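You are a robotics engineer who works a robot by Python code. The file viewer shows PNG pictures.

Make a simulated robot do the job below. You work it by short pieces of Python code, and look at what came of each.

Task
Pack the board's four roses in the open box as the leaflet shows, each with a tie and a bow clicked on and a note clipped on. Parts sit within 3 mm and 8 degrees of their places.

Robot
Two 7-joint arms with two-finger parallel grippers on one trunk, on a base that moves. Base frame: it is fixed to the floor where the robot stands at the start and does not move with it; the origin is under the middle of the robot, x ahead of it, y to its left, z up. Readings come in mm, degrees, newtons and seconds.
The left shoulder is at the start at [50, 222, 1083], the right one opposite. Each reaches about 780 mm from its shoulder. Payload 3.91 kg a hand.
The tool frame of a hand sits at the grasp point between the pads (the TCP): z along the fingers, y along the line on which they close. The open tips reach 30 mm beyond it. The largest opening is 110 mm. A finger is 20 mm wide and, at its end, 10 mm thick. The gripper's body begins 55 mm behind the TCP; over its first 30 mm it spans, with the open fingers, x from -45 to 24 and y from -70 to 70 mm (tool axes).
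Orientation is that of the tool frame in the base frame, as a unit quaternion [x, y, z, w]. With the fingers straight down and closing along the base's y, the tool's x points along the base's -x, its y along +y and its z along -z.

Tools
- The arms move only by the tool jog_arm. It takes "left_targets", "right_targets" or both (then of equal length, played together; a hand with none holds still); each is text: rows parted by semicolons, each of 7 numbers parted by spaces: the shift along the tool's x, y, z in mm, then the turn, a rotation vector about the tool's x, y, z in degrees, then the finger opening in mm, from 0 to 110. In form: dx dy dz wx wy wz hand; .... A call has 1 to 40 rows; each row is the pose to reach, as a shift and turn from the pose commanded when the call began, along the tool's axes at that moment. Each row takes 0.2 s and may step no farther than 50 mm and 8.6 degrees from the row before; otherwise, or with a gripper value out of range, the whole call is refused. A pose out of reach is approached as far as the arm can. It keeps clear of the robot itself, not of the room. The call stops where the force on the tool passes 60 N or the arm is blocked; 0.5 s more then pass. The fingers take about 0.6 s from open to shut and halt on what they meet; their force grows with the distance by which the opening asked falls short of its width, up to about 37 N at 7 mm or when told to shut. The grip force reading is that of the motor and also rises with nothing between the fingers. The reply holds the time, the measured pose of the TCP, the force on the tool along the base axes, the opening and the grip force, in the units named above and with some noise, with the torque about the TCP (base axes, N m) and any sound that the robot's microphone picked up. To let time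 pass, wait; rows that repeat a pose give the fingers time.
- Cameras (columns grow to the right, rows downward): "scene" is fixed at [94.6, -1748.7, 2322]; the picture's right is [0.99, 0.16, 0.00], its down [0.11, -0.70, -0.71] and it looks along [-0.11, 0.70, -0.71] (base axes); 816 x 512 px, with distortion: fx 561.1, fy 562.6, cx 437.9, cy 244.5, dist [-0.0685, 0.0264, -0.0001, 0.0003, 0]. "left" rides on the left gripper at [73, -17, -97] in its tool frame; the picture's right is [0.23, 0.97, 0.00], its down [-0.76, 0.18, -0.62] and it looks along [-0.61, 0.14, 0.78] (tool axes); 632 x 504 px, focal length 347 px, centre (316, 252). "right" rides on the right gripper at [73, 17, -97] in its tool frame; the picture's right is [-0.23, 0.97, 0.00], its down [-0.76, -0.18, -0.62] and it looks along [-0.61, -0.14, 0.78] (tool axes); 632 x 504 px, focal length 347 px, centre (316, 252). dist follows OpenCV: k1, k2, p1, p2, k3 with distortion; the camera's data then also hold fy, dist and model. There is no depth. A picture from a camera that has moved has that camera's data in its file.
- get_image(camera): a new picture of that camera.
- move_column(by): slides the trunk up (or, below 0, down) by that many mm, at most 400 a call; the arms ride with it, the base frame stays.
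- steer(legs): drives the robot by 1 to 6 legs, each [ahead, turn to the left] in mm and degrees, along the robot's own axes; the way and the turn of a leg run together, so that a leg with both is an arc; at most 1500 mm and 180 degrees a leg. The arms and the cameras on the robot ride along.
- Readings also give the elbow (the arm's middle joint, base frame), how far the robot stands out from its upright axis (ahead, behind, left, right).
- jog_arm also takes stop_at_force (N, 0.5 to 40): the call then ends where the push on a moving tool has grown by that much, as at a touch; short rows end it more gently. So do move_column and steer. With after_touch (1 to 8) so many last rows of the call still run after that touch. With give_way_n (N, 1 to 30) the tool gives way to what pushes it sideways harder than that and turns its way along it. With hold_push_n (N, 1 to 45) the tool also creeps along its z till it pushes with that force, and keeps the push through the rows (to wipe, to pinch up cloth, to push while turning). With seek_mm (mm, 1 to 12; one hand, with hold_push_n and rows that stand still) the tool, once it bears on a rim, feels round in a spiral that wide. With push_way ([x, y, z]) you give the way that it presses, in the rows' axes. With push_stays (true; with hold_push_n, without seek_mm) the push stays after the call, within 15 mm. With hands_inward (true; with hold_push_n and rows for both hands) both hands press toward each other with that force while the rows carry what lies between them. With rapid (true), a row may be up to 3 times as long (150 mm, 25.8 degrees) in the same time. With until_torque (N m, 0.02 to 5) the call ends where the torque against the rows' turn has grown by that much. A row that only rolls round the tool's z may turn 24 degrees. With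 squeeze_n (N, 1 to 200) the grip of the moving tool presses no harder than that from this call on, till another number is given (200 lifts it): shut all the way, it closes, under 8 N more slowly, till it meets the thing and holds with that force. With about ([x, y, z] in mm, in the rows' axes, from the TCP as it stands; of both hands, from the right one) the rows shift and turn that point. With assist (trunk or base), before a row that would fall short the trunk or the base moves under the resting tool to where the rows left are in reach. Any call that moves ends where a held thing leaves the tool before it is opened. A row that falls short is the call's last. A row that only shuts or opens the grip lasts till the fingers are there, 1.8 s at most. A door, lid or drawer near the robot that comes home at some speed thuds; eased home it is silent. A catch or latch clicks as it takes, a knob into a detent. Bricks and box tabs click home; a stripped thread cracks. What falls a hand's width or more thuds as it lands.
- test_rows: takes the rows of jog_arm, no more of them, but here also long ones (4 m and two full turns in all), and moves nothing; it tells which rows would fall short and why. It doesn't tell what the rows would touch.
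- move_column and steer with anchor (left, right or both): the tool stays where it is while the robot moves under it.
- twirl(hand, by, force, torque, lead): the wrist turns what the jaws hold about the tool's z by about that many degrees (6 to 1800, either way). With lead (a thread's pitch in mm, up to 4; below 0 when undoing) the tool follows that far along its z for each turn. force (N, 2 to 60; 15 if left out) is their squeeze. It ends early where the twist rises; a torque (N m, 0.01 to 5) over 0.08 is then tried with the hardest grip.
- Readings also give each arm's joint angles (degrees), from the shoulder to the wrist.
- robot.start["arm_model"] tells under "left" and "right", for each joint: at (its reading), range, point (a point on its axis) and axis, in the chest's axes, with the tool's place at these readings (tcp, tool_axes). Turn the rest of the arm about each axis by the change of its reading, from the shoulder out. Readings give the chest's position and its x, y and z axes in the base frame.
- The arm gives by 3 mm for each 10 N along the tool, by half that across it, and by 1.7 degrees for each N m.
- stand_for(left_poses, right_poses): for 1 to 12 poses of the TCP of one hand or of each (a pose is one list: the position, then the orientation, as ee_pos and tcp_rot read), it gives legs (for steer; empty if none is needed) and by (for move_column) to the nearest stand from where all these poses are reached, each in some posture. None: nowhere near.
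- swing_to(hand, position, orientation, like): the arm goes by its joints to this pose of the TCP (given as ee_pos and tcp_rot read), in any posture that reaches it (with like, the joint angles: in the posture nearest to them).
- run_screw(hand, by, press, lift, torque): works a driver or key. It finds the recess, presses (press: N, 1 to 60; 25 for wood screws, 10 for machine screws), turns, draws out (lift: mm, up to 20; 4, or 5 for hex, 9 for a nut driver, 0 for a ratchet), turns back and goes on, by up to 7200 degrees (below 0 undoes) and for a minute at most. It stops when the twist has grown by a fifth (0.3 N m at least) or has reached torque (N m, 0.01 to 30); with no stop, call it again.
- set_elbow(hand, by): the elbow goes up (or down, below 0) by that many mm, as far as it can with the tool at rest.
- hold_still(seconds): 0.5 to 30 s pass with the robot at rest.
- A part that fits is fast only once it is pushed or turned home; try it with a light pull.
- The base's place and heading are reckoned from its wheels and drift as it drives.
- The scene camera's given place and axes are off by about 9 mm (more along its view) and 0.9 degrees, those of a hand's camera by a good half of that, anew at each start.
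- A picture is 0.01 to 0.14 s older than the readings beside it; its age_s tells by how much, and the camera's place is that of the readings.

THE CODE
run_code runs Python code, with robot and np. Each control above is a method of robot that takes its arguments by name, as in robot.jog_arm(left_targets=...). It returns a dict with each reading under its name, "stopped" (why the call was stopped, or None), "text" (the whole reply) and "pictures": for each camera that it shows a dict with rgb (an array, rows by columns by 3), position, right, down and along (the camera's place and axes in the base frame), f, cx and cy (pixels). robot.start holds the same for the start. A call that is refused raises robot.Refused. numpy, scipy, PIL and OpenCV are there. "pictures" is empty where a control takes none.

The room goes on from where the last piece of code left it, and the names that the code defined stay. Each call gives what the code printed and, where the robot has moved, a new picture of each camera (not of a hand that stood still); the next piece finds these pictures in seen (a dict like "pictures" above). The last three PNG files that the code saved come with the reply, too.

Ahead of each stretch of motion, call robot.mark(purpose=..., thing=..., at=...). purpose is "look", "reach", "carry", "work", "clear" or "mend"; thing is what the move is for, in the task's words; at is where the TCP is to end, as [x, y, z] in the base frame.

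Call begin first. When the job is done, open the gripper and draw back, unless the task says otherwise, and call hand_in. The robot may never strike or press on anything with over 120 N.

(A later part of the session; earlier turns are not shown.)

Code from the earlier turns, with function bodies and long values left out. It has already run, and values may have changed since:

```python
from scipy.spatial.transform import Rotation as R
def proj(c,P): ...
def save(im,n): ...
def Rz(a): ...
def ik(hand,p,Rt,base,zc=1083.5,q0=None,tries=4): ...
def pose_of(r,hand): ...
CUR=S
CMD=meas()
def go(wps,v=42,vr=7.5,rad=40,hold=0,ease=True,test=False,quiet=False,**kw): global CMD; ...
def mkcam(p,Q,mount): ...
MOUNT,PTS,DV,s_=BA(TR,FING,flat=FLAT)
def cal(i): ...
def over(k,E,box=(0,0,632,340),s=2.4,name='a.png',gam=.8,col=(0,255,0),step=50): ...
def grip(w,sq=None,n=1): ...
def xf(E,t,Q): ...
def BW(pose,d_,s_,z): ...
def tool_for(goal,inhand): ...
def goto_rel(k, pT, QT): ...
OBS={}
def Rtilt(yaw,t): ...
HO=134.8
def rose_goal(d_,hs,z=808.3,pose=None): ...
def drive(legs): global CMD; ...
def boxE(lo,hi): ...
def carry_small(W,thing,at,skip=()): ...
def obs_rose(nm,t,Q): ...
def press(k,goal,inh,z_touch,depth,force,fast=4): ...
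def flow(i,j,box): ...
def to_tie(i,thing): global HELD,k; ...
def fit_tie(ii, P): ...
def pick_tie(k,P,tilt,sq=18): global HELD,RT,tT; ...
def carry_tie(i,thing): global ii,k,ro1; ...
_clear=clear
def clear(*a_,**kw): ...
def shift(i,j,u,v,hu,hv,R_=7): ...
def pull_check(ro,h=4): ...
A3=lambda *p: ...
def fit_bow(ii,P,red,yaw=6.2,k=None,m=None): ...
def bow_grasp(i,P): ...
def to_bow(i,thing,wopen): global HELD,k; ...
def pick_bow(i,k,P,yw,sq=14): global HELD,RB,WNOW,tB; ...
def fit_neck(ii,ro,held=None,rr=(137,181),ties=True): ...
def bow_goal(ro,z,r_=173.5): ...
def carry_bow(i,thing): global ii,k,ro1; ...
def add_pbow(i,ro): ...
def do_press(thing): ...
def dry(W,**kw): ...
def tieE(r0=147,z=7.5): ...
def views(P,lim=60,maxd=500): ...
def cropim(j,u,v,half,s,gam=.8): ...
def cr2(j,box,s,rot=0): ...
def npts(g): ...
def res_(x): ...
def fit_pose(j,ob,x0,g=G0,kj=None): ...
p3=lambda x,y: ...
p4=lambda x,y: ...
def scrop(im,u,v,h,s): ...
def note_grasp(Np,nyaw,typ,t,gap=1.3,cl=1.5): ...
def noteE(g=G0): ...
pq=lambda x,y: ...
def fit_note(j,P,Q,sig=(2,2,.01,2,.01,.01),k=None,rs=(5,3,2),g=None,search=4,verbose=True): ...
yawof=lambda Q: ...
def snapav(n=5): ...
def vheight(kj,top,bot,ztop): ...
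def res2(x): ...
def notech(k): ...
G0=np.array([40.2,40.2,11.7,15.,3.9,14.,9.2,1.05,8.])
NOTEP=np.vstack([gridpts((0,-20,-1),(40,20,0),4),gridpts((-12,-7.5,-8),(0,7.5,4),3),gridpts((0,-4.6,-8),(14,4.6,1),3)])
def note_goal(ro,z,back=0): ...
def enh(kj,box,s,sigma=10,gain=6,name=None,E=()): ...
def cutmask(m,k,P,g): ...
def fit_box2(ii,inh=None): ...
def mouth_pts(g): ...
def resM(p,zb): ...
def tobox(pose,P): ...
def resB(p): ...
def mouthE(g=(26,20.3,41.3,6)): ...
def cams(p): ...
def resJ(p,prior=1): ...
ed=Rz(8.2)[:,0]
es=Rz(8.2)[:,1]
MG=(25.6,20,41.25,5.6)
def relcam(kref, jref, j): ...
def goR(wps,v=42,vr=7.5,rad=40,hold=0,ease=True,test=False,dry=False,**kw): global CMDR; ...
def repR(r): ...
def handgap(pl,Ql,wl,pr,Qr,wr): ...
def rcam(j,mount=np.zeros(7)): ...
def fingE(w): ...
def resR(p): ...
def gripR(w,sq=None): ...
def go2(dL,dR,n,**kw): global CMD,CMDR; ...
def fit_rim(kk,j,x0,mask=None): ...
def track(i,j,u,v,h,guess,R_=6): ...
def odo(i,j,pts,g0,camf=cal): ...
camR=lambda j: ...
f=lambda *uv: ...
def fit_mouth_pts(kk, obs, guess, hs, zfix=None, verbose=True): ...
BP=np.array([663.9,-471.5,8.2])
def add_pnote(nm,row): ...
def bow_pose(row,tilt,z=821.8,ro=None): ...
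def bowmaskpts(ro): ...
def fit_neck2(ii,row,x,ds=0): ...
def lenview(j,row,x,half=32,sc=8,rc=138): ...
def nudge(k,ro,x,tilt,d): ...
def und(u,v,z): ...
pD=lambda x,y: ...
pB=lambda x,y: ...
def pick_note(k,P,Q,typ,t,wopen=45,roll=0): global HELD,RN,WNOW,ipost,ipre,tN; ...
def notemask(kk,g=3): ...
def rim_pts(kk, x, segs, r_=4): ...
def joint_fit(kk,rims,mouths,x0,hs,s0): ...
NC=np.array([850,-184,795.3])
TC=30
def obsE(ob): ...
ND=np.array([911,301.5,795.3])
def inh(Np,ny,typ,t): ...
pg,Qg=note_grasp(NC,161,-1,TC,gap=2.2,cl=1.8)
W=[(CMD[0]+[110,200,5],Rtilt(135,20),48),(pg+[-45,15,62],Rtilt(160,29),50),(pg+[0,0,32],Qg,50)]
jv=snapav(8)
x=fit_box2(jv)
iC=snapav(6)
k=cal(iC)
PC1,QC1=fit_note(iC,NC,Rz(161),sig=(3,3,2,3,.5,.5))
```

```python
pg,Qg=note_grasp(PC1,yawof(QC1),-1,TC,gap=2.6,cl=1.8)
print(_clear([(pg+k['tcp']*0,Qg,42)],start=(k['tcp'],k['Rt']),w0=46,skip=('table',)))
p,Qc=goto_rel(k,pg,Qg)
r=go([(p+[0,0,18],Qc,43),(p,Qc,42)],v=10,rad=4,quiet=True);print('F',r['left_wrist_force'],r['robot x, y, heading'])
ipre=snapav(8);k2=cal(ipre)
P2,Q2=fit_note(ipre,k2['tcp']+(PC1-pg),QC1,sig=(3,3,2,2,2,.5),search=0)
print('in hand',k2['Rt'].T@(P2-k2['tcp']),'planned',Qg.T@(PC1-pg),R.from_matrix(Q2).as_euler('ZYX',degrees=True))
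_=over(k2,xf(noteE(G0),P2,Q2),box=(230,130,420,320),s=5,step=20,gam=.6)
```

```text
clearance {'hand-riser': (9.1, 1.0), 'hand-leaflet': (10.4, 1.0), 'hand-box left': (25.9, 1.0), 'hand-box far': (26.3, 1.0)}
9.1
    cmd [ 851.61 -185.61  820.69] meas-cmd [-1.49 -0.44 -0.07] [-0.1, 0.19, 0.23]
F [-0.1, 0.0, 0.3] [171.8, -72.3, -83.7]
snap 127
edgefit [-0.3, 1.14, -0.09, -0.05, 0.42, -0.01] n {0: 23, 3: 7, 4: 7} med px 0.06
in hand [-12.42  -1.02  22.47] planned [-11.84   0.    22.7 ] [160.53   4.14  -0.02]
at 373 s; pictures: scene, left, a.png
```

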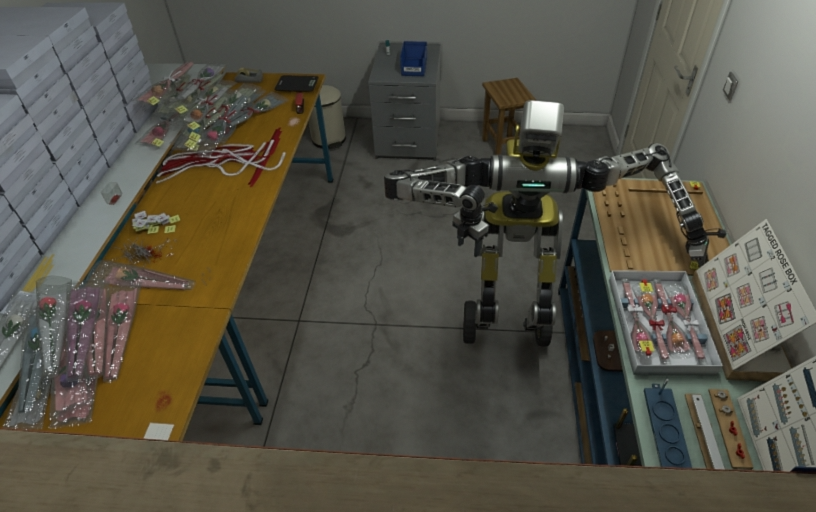

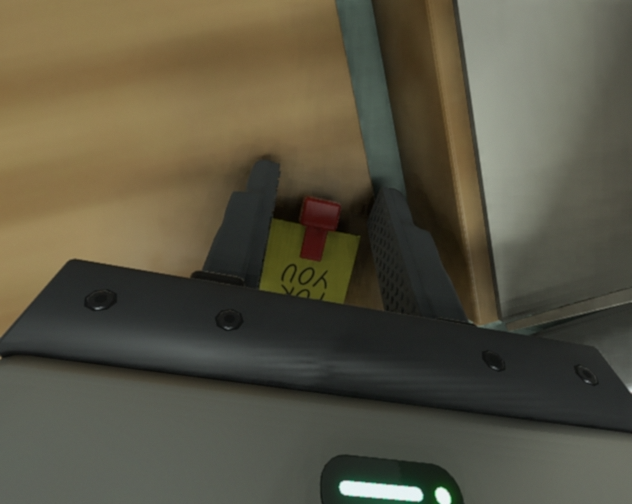

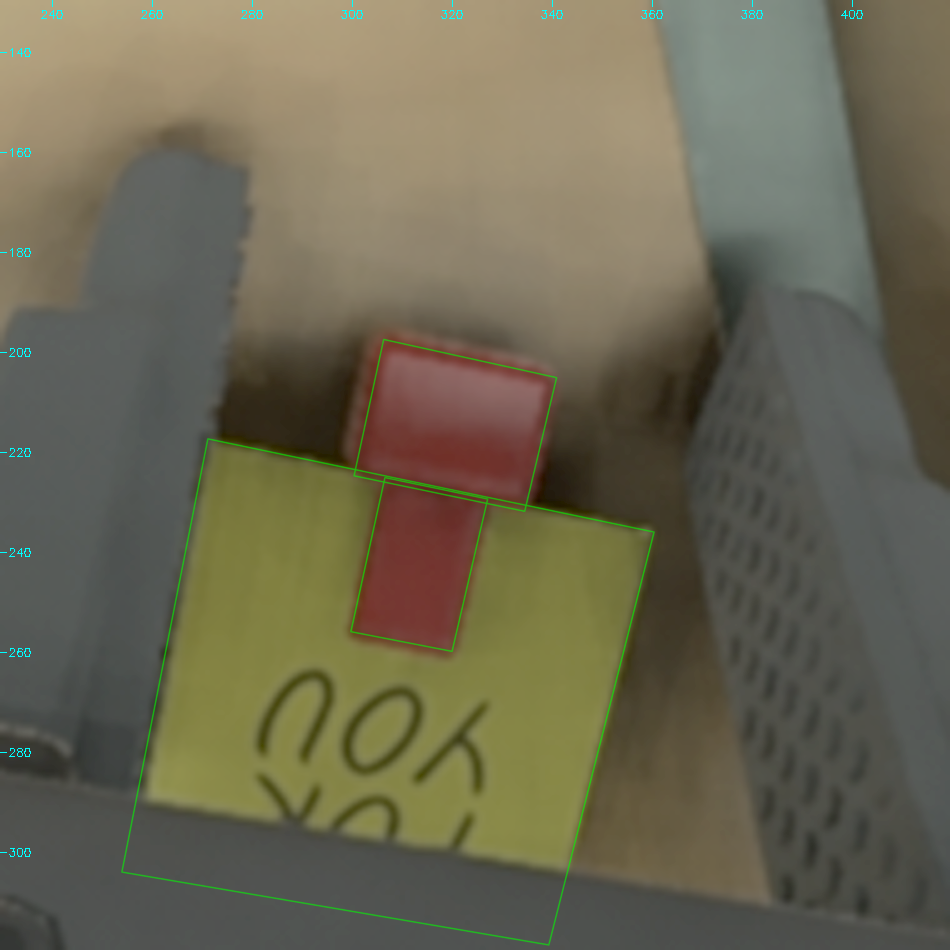

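```python
tN=k2['Rt'].T@(P2-k2['tcp']);tN[1]=.2
RN=Qg.T@R.from_euler('ZYX',[160.58,4.1,0],degrees=True).as_matrix()
r=grip(0,25);WNOW=r['left_width'];assert 14<WNOW<16.5
ipost=snapav(6);HELD=NOTEP@RN.T+tN
print('text shift',shift(ipre,ipost,322,280,8,12))
kk=cal(ipost);_=over(kk,xf(xf(noteE(G0),tN,RN),kk['tcp'],kk['Rt']),box=(230,130,410,310),s=5,step=20,gam=.6)
roC=rose_goal(29,-1,810.3);pT,QT=tool_for(note_goal(roC,858,20),(tN,RN));print(pT,QT[:,2])
W=[(CMD[0]+[0,0,25],None,None),(CMD[0]+[-55,20,70],None,None),([715,-250,915],Rtilt(140,28),None),(pT+[-8,60,35],QT,None),(pT,QT,None)]
dry(W,rad=50);_clear(W,rad=50,skip=('table',))
```

```text
t 374.0 stop None | p [ 850.3 -187.1  821.1] yaw 161.0 z [0.47, -0.163, -0.867] | F [0.3, -0.3, -0.4] T [0.03, -0.04, 0.02] w 15.1 g 24.3 | q [94.2, 124.9, -112.3, 106.4, -124.8, 54.7, 60.1] elb [632.6, 88.1, 1075.0] base [171.8, -72.3, -83.7]
    left joints allow a turn about the tool's z of: [320.0, -140.0] / stops so far: 1
snap 128
text shift [3.06 1.33]
[ 716.53 -632.    883.64] [ 0.06 -0.43 -0.9 ]
17 rows; last 49.19 465.85 -45.09 -29.39 -3.67 55.18 0.00
every row is in reach
clearance {'hand-leaflet': (14.3, 0.02), 'load-placed3_0': (20.9, 1.0), 'hand-riser': (21.7, 0.02), 'load-box right': (24.1, 1.0), 'hand-box right': (27.2, 1.0), 'load-riser': (29.1, 0.02), 'hand-placed3_0': (32.3, 0.98), 'hand-box left': (33.4, 0.02), 'hand-box far': (33.7, 0.02)}
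at 374 s; pictures: scene, left, a.png
```

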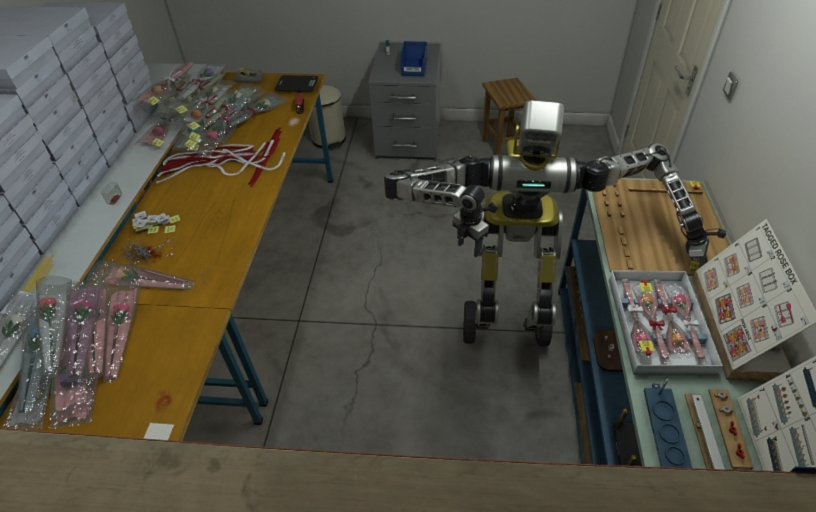

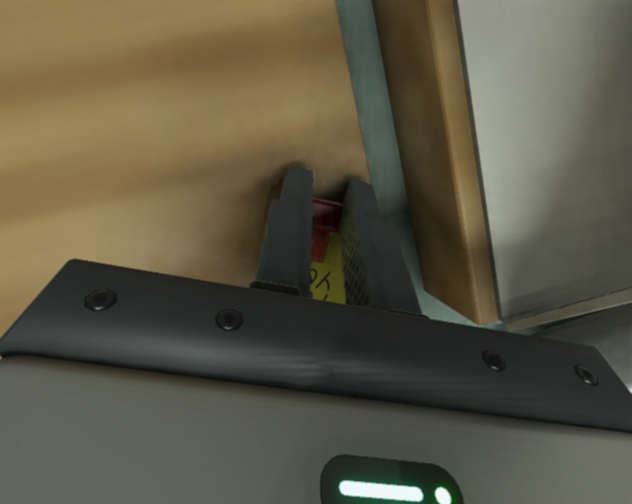

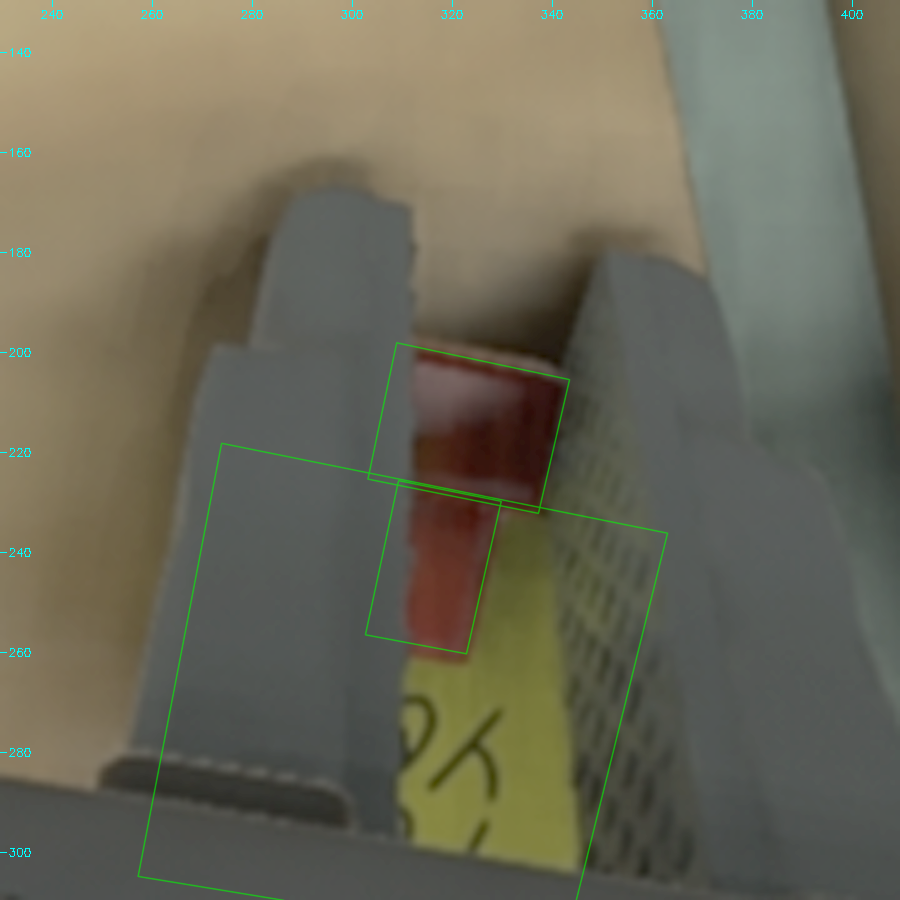

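```python
tN=tN+[-.3,0,-.1]
ii=carry_small(W,'note onto the far orange rose',tool_for(note_goal(roC,832,0),(tN,RN))[0])
ii=snapav(12);k=cal(ii)
x=np.r_[BP,0];E=[(BW(x,-HO,-199.5,833.5),BW(x,HO,-199.5,833.5)),(BW(x,-HO,-199.5,833.5),BW(x,-HO,0,833.5)),(BW(x,HO,-199.5,833.5),BW(x,HO,0,833.5))]
for row,s_ in (((-87.5,-1),-144.7),((30.5,-1),-145.6)):E+=xf(mouthE(MG),BW(x,row[0],s_,830.3),Rz(x[2]+90))
a=enh(k,(40,90,600,300),3.3,sigma=12,gain=6,E=E);b=over(k,[],box=(40,90,600,300),s=3.3,step=10,gam=1.,name=None);save(np.vstack([a,b]),'a.png')
```

```text
clearance {'hand-leaflet': (14.3, 0.02), 'load-placed3_0': (20.9, 1.0), 'hand-riser': (21.7, 0.02), 'load-box right': (24.1, 1.0), 'hand-box right': (27.2, 1.0), 'load-riser': (29.1, 0.02), 'hand-plac
t 377.9 stop None | p [ 714.5 -633.2  884.2] yaw 98.2 z [0.063, -0.431, -0.9] | F [0.6, -0.1, -0.4] T [0.02, 0.0, 0.01] w 15.1 g 24.2 | q [85.0, 50.6, -88.6, 47.7, -90.3, 60.3, -1.1] elb [637.0, -265.6, 1075.2] base [171.8, -72.3, -83.7]
    left joints allow a turn about the tool's z of: [170.0, -170.0] / stops so far: 1
    cmd [ 716.52 -632.    883.64] meas-cmd [-2.25 -1.14 -0.02] [0.11, 0.04, 0.09]
snap 129
snap 130
at 378 s; pictures: scene, left, a.png
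```

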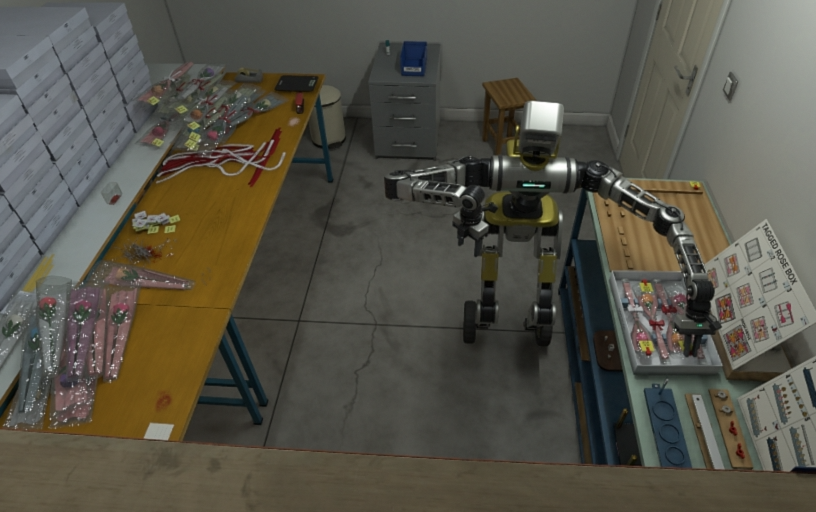

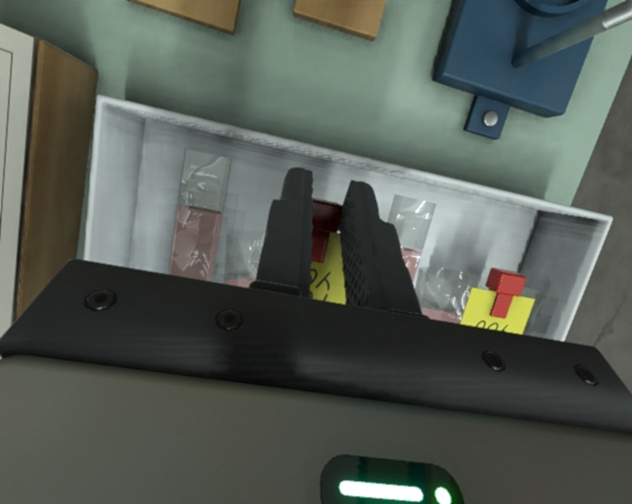

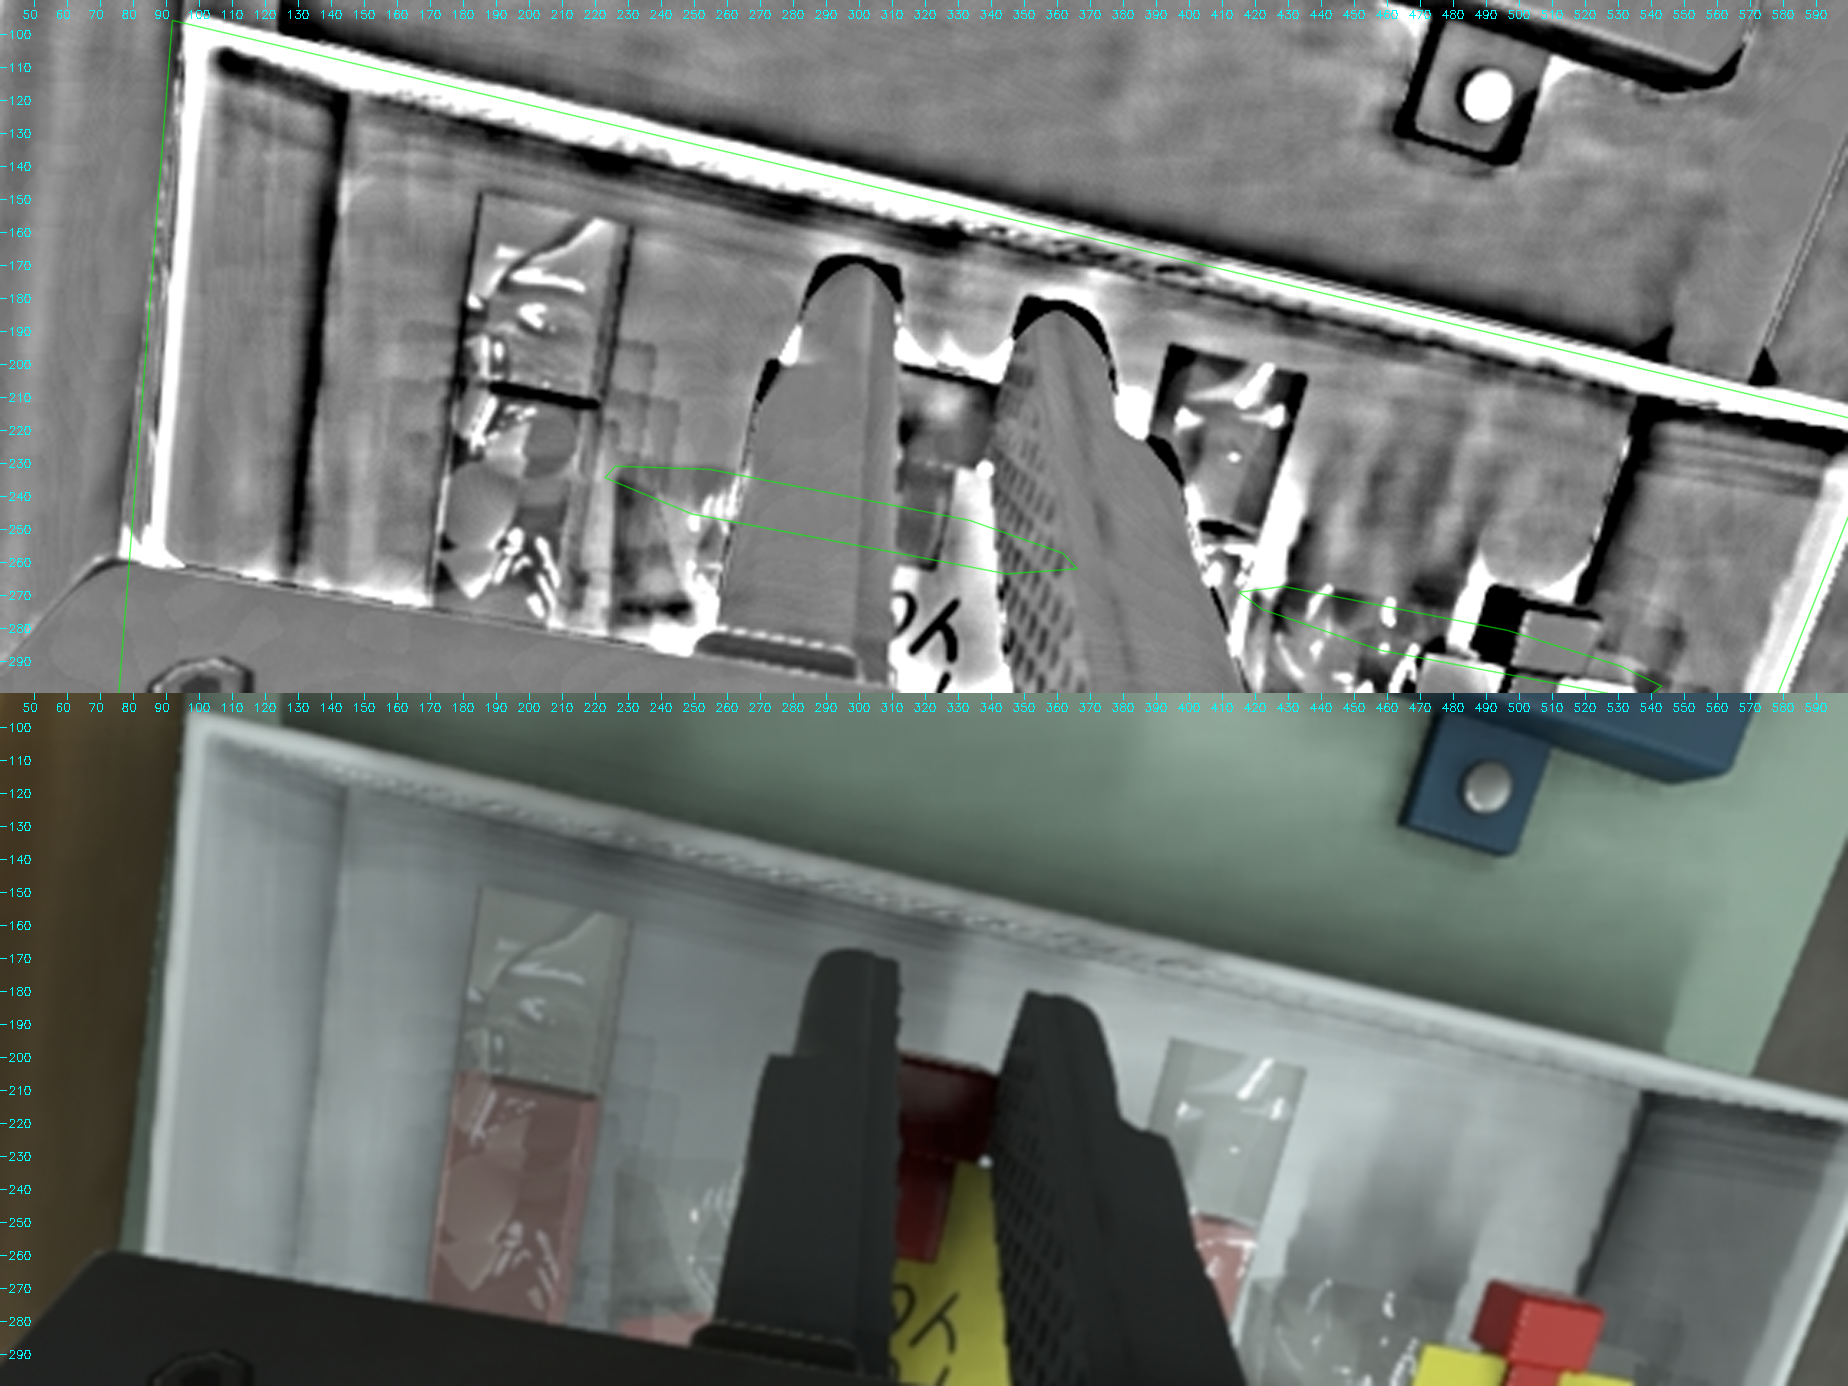

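```python
x=np.r_[BP+[-1,-1,0],0]
rims=rim_pts(k,x,[(1,-199.5,-130,130),(0,-HO,-195,-135),(0,HO,-195,-130)],r_=5);print(len(rims))
pj=joint_fit(k,rims,{},x,-1,-145.6)
A=R.from_rotvec([pj[4],pj[5],0],degrees=True).as_matrix();kc=mkcam(k['tcp'],A@k['Rt'],MOUNT);kc['rgb']=k['rgb']
E=[]
for row,s_ in (((-87.5,-1),-144.7),((30.5,-1),-145.6)):E+=xf(mouthE(MG),BW(pj,row[0],s_,830.3+pj[3]),Rz(pj[2]+90))
E+=xf(noteE(G0),BW(pj,-87.5,-144.7,831.3+pj[3]),Rz(pj[2]+90))
a=enh(kc,(200,210,280,290),10,sigma=12,gain=9);b=enh(kc,(200,210,280,290),10,sigma=12,gain=9,E=E);save(np.hstack([a,b]),'a.png')
_=over(kc,E,box=(400,240,580,350),s=7,step=10,name='b.png')
print('note in box',tobox(pj,k['tcp']+A@k['Rt']@tN),R.from_matrix(A@k['Rt']@RN).as_euler('ZYX',degrees=True))
```

```text
36
fit [ 662.34 -473.11    8.2    -0.38    0.02    0.02] sd dz 0.41 rms 0.14
note in box [  28.33 -164.05  857.94] [98.33 -0.15  0.07]
at 378 s; pictures: a.png, b.png
```

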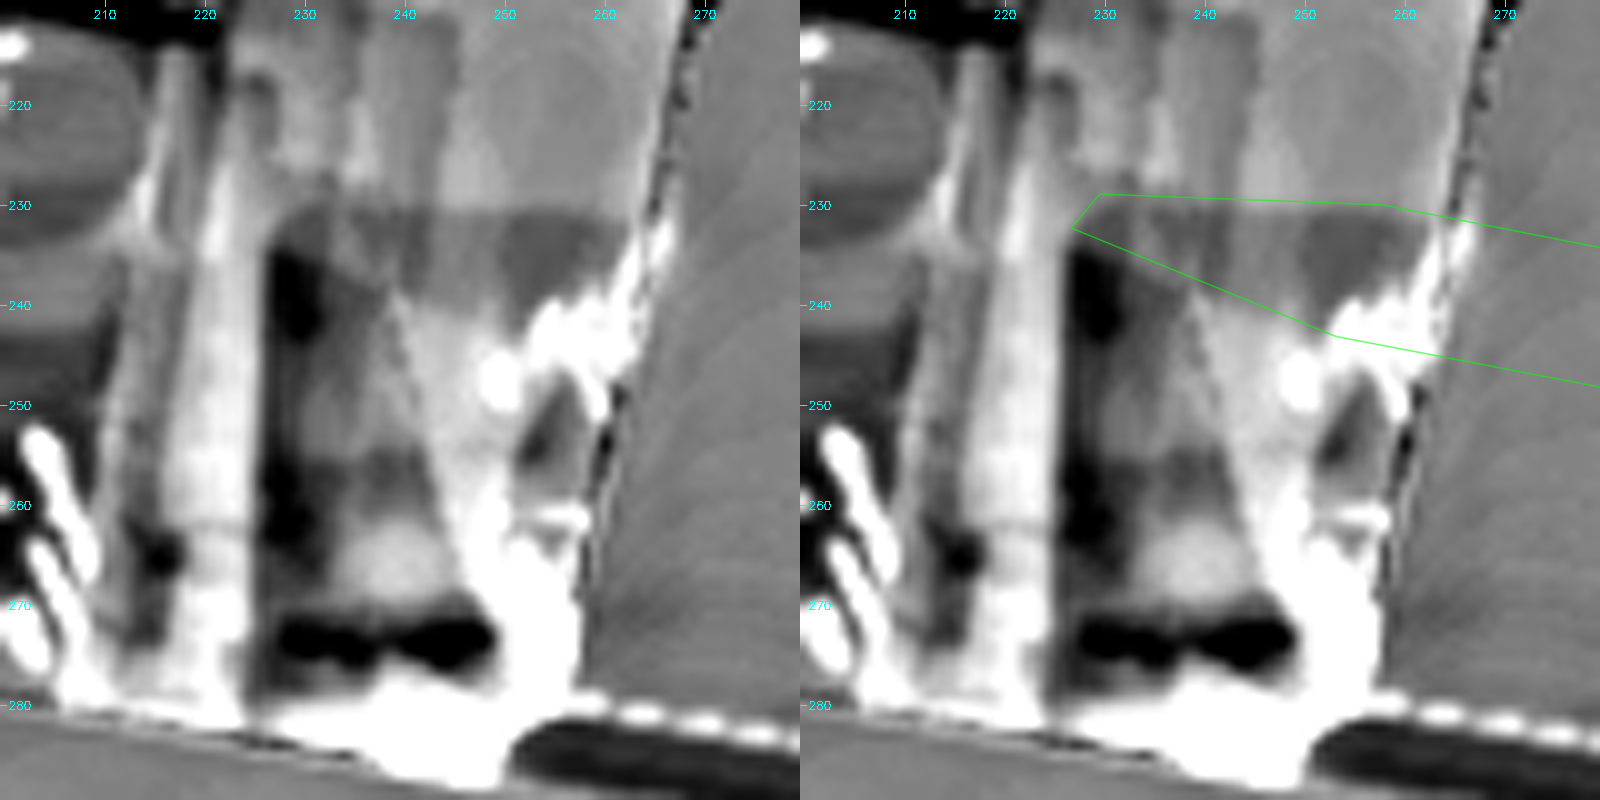

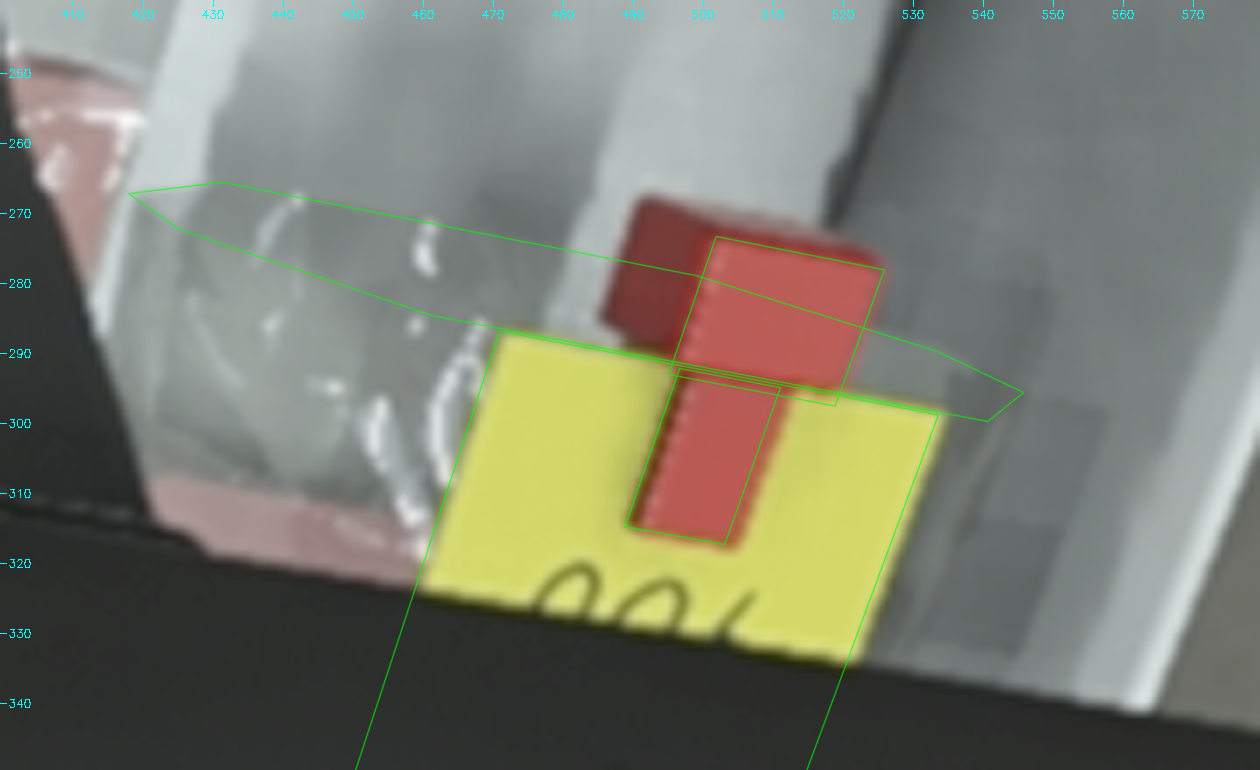

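```python
Pn=tobox(pj,k['tcp']+A@k['Rt']@tN);mo=np.array([30.8,-145.1]);ztgt=830.3+pj[3]+2.1
dv=ed*(30.1-Pn[0])+[0,0,ztgt-Pn[2]];p0=CMD[0].copy();gap=mo[1]-Pn[1];print(dv,gap)
r=go([(p0+dv+[0,0,5],None,None),(p0+dv,None,None)],v=8,rad=1,quiet=True)
j1=snapav(8)
robot.mark(purpose='work',thing='note onto the far orange rose',at=(CMD[0]+es*(gap+.6)).tolist())
pS=CMD[0].copy();r=go([(pS+es*(gap-11.5),None,None)],v=2,ease=False,stop_at_force=2.5)
j2=snapav(8)
REF=(k['tcp'],A@k['Rt']);jref=ii
E=[(BW(pj,-HO,-199.5,833.5+pj[3]),BW(pj,HO,-199.5,833.5+pj[3])),(BW(pj,HO,-199.5,833.5+pj[3]),BW(pj,HO,0,833.5+pj[3]))]
E+=xf(mouthE(MG),BW(pj,mo[0],-144.85,830.3+pj[3]),Rz(pj[2]+90))
save(np.vstack([enh(relcam(REF,jref,j),(40,90,420,290),4.5,sigma=12,gain=7,E=E) for j in(j1,j2)]),'a.png')
```

```text
[  1.75   0.25 -25.92] 18.94945048558023
    cmd [ 718.28 -631.75  857.71] meas-cmd [-1.16 -1.45 -0.43] [0.02, 0.04, 0.04]
snap 131
t 380.5 stop None | p [ 716.5 -625.1  858.4] yaw 98.2 z [0.064, -0.429, -0.901] | F [0.1, 0.1, -1.1] T [0.03, 0.02, 0.01] w 15.1 g 24.5 | q [81.9, 52.2, -88.7, 50.1, -90.5, 57.2, -0.2] elb [642.1, -262.9, 1061.6] base [171.8, -72.3, -83.7]
    left joints allow a turn about the tool's z of: [170.0, -170.0] / stops so far: 1
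    cmd [ 717.22 -624.38  857.71] meas-cmd [-0.84 -0.63 -0.21] [0.12, -0.01, 0.15]
snap 132
at 381 s; pictures: scene, left, a.png
```

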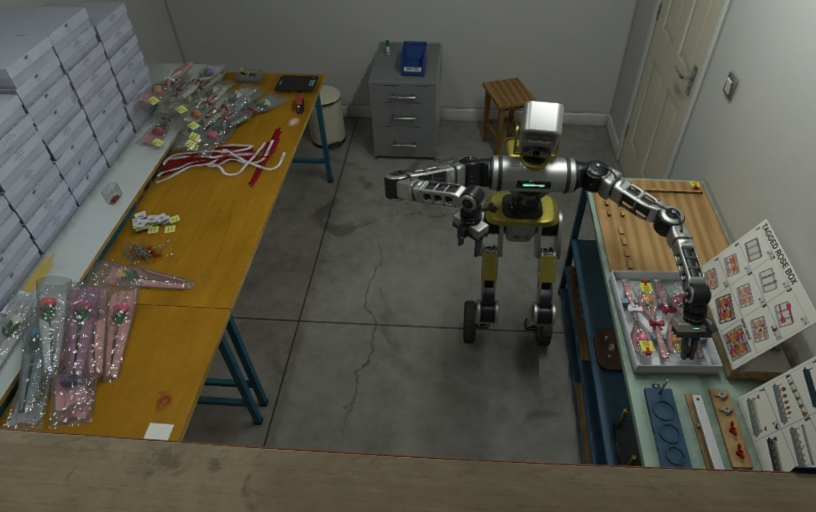

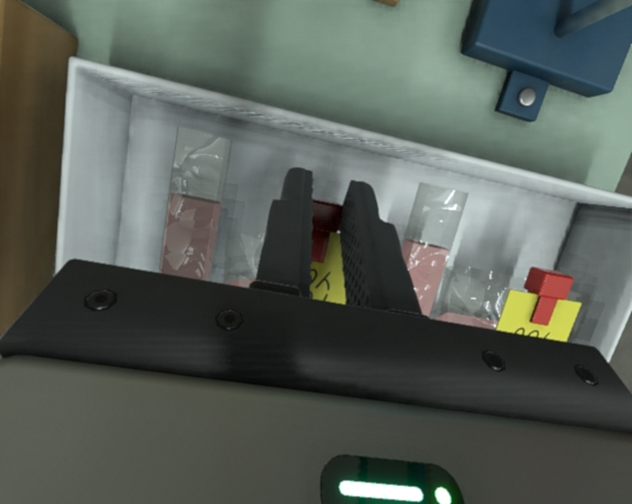

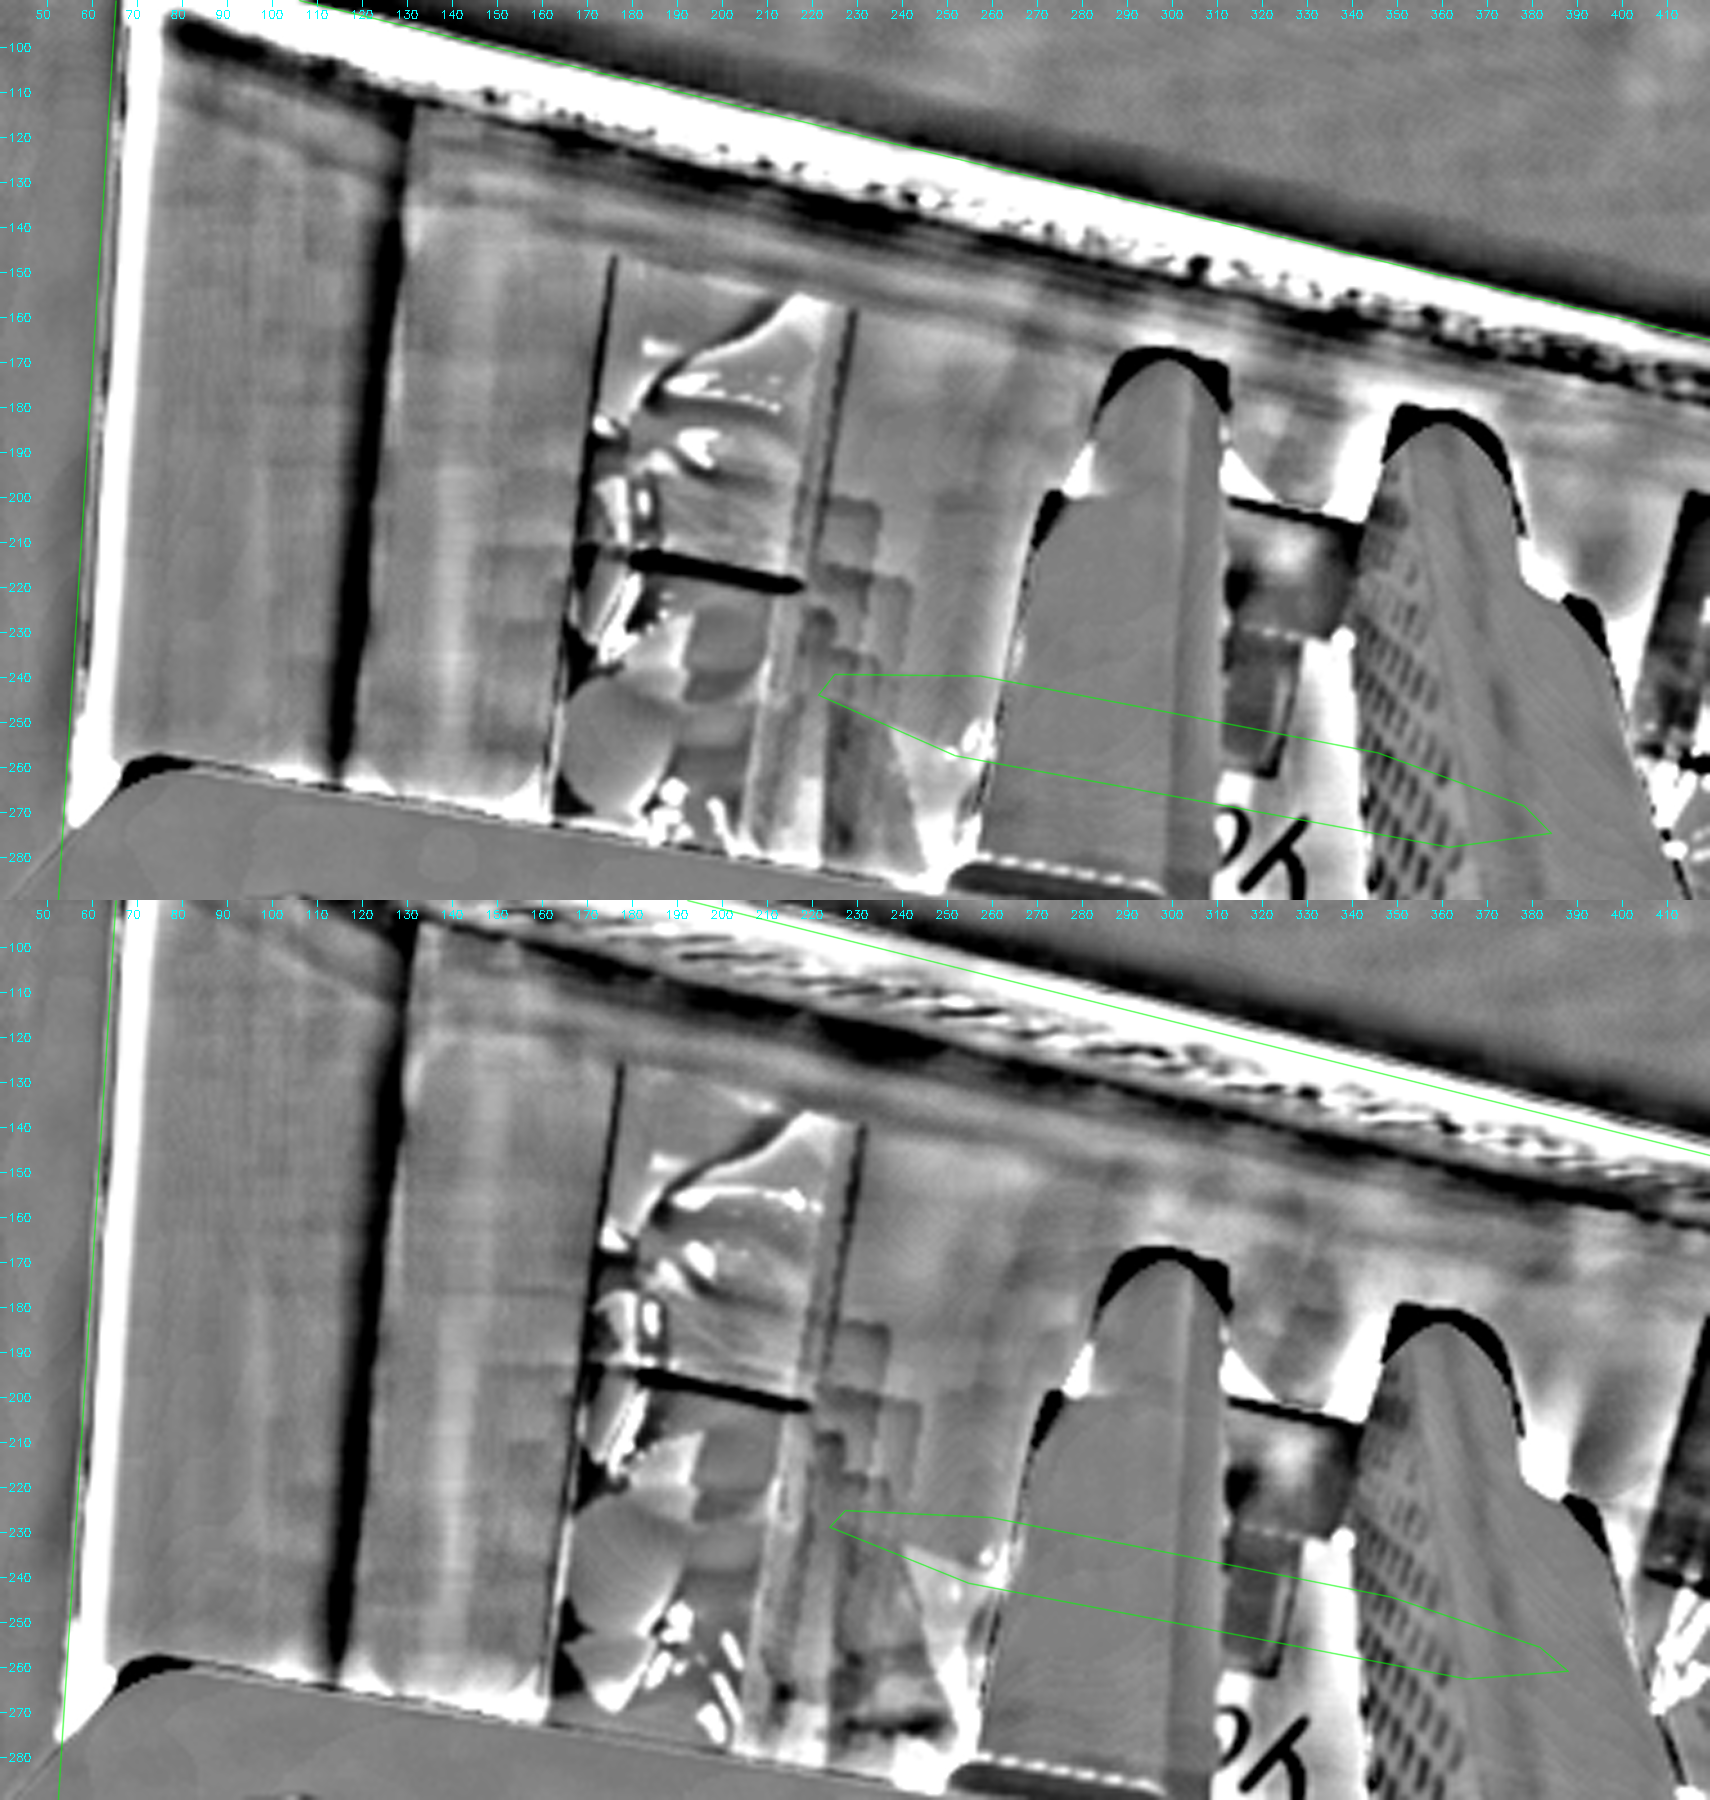

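```python
r=go([(CMD[0]+es*11.6,None,None)],v=2,ease=False,stop_at_force=2.5)
j3=snapav(10);k3_=cal(j3)
x=np.r_[pj[:3],0];rims=rim_pts(k3_,x,[(1,-199.5,-100,130),(0,-HO,-165,-125),(0,HO,-195,-120)],r_=5);print(len(rims))
pk=joint_fit(k3_,rims,{},x,-1,-145.6);A3_=R.from_rotvec([pk[4],pk[5],0],degrees=True).as_matrix();kc=mkcam(k3_['tcp'],A3_@k3_['Rt'],MOUNT);kc['rgb']=k3_['rgb']
print('note in box',tobox(pk,k3_['tcp']+A3_@k3_['Rt']@tN)-[0,0,pk[3]])
E=xf(mouthE(MG),BW(pk,30.8,-144.85,830.3+pk[3]),Rz(pk[2]+90))
save(np.hstack([enh(kc,(200,180,300,280),8,sigma=12,gain=8),enh(kc,(200,180,300,280),8,sigma=12,gain=8,E=E)]),'a.png')
```

```text
t 382.1 stop None | p [ 715.6 -614.4  857. ] yaw 98.2 z [0.066, -0.431, -0.9] | F [0.0, -0.2, 0.3] T [0.01, 0.02, 0.0] w 15.1 g 24.6 | q [81.9, 55.3, -89.1, 55.3, -91.6, 56.9, 2.3] elb [651.4, -248.9, 1067.3] base [171.8, -72.3, -83.7]
    left joints allow a turn about the tool's z of: [170.0, -170.0] / stops so far: 1
    cmd [ 715.56 -612.9   857.71] meas-cmd [-0.53 -0.56 -0.43] [0.07, -0.07, 0.07]
snap 133
23
fit [ 663.5  -473.35    8.15    0.15    0.01    0.04] sd dz 1.18 rms 0.12
note in box [  30.91 -144.31  831.46]
at 382 s; pictures: scene, left, a.png
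```

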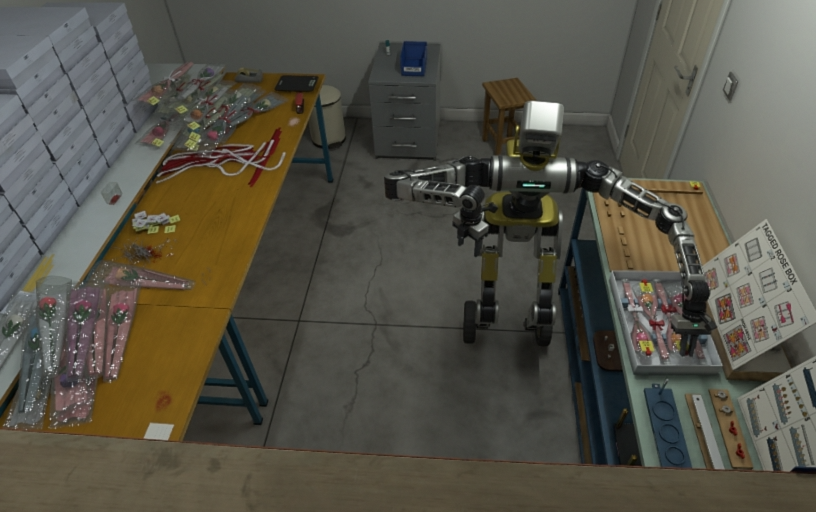

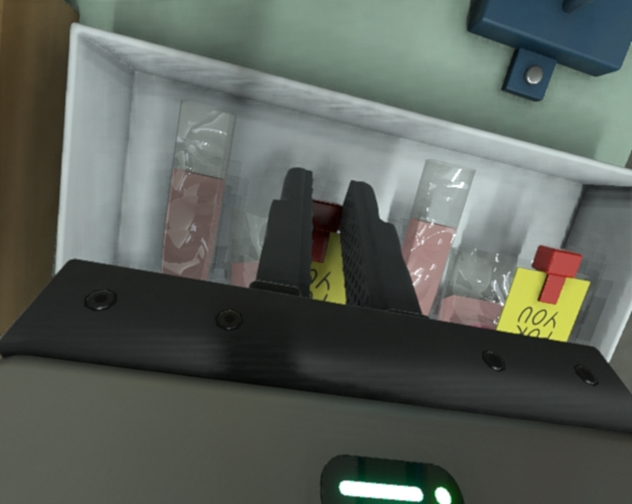

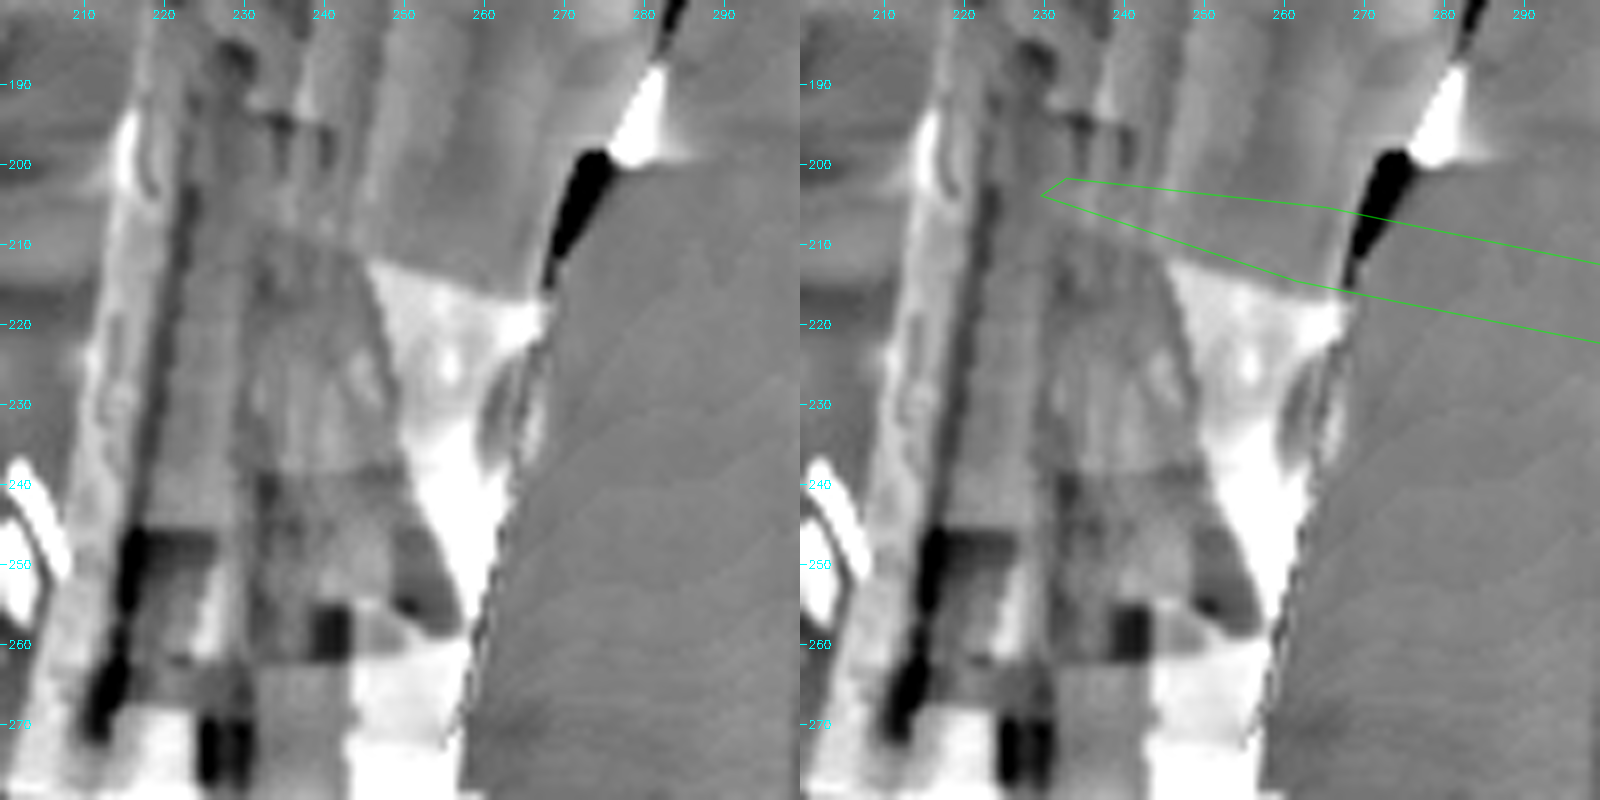

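```python
robot.mark(purpose='clear',thing='note on the far orange rose',at=(CMD[0]+[0,0,60]).tolist())
r=grip(44);HELD=None
j4=snapav(6);print('text shift',shift(j3,j4,324,281,9,12))
add_pnote('C',(29,-1))
b=np.array(CUR['robot x, y, heading'])
for back in(170,200,230):
    bb=[b[0]-back*np.cos(np.radians(b[2])),b[1]-back*np.sin(np.radians(b[2])),b[2]];print(back,np.round(bb,1))
    for t in(10,18):
        p_,Q_,ih=inh(ND,96,1,t);pT,QT=tool_for(note_goal(rose_goal(87,1,810.3),833,0),ih)
        for pp_,QQ in((p_,Q_),(pT,QT)):
            e,q=ik('left',pp_,QQ,bb,zc=1091,q0=[85,100,-90,60,-90,75,20]);print('   ',t,pp_.round(),round(e,1),q.round())
_=over(cal(j4),[],box=(200,150,440,310),s=5,step=20)
```

```text
t 382.7 stop None | p [ 715.7 -614.3  856.9] yaw 98.3 z [0.063, -0.428, -0.902] | F [0.6, 1.0, -0.8] T [-0.01, -0.02, -0.01] w 44.1 g 0.0 | q [81.9, 55.3, -89.1, 55.3, -91.6, 56.9, 2.3] elb [651.4, -248.9, 1067.3] base [171.8, -72.3, -83.7]
    left joints allow a turn about the tool's z of: [170.0, -170.0] / stops so far: 1
snap 134
text shift [-0.77 -0.21]
170 [153.1  96.7 -83.7]
    10 [913. 285. 821.] 0.0 [  99.  119. -113.   33.  -90.   79.   96.]
    10 [ 727. -299.  858.] 0.0 [ 84.  77. -91.  77. -90.  73.   2.]
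    18 [913. 281. 821.] 0.0 [  95.  117. -117.   37.  -91.   78.  103.]
    18 [ 726. -295.  859.] 0.0 [ 82.  82. -91.  84. -91.  63.   4.]
200 [149.9 126.5 -83.7]
    10 [913. 285. 821.] 0.0 [  96.  117. -114.   38.  -87.   78.  102.]
    10 [ 727. -299.  858.] 0.0 [ 84.  70. -90.  68. -90.  74.  -0.]
    18 [913. 281. 821.] 0.0 [  92.  114. -117.   40.  -88.   78.  107.]
    18 [ 726. -295.  859.] 0.0 [ 82.  76. -90.  77. -91.  64.   3.]
230 [146.6 156.3 -83.7]
    10 [913. 285. 821.] 0.0 [  93.  115. -114.   41.  -84.   78.  106.]
    10 [ 727. -299.  858.] 0.0 [ 84.  64. -90.  58. -89.  74.  -3.]
    18 [913. 281. 821.] 0.0 [  85.  111. -118.   42.  -82.   76.  111.]
    18 [ 726. -295.  859.] 0.0 [ 82.  70. -89.  68. -90.  65.  -0.]
at 383 s; pictures: scene, left, a.png
```

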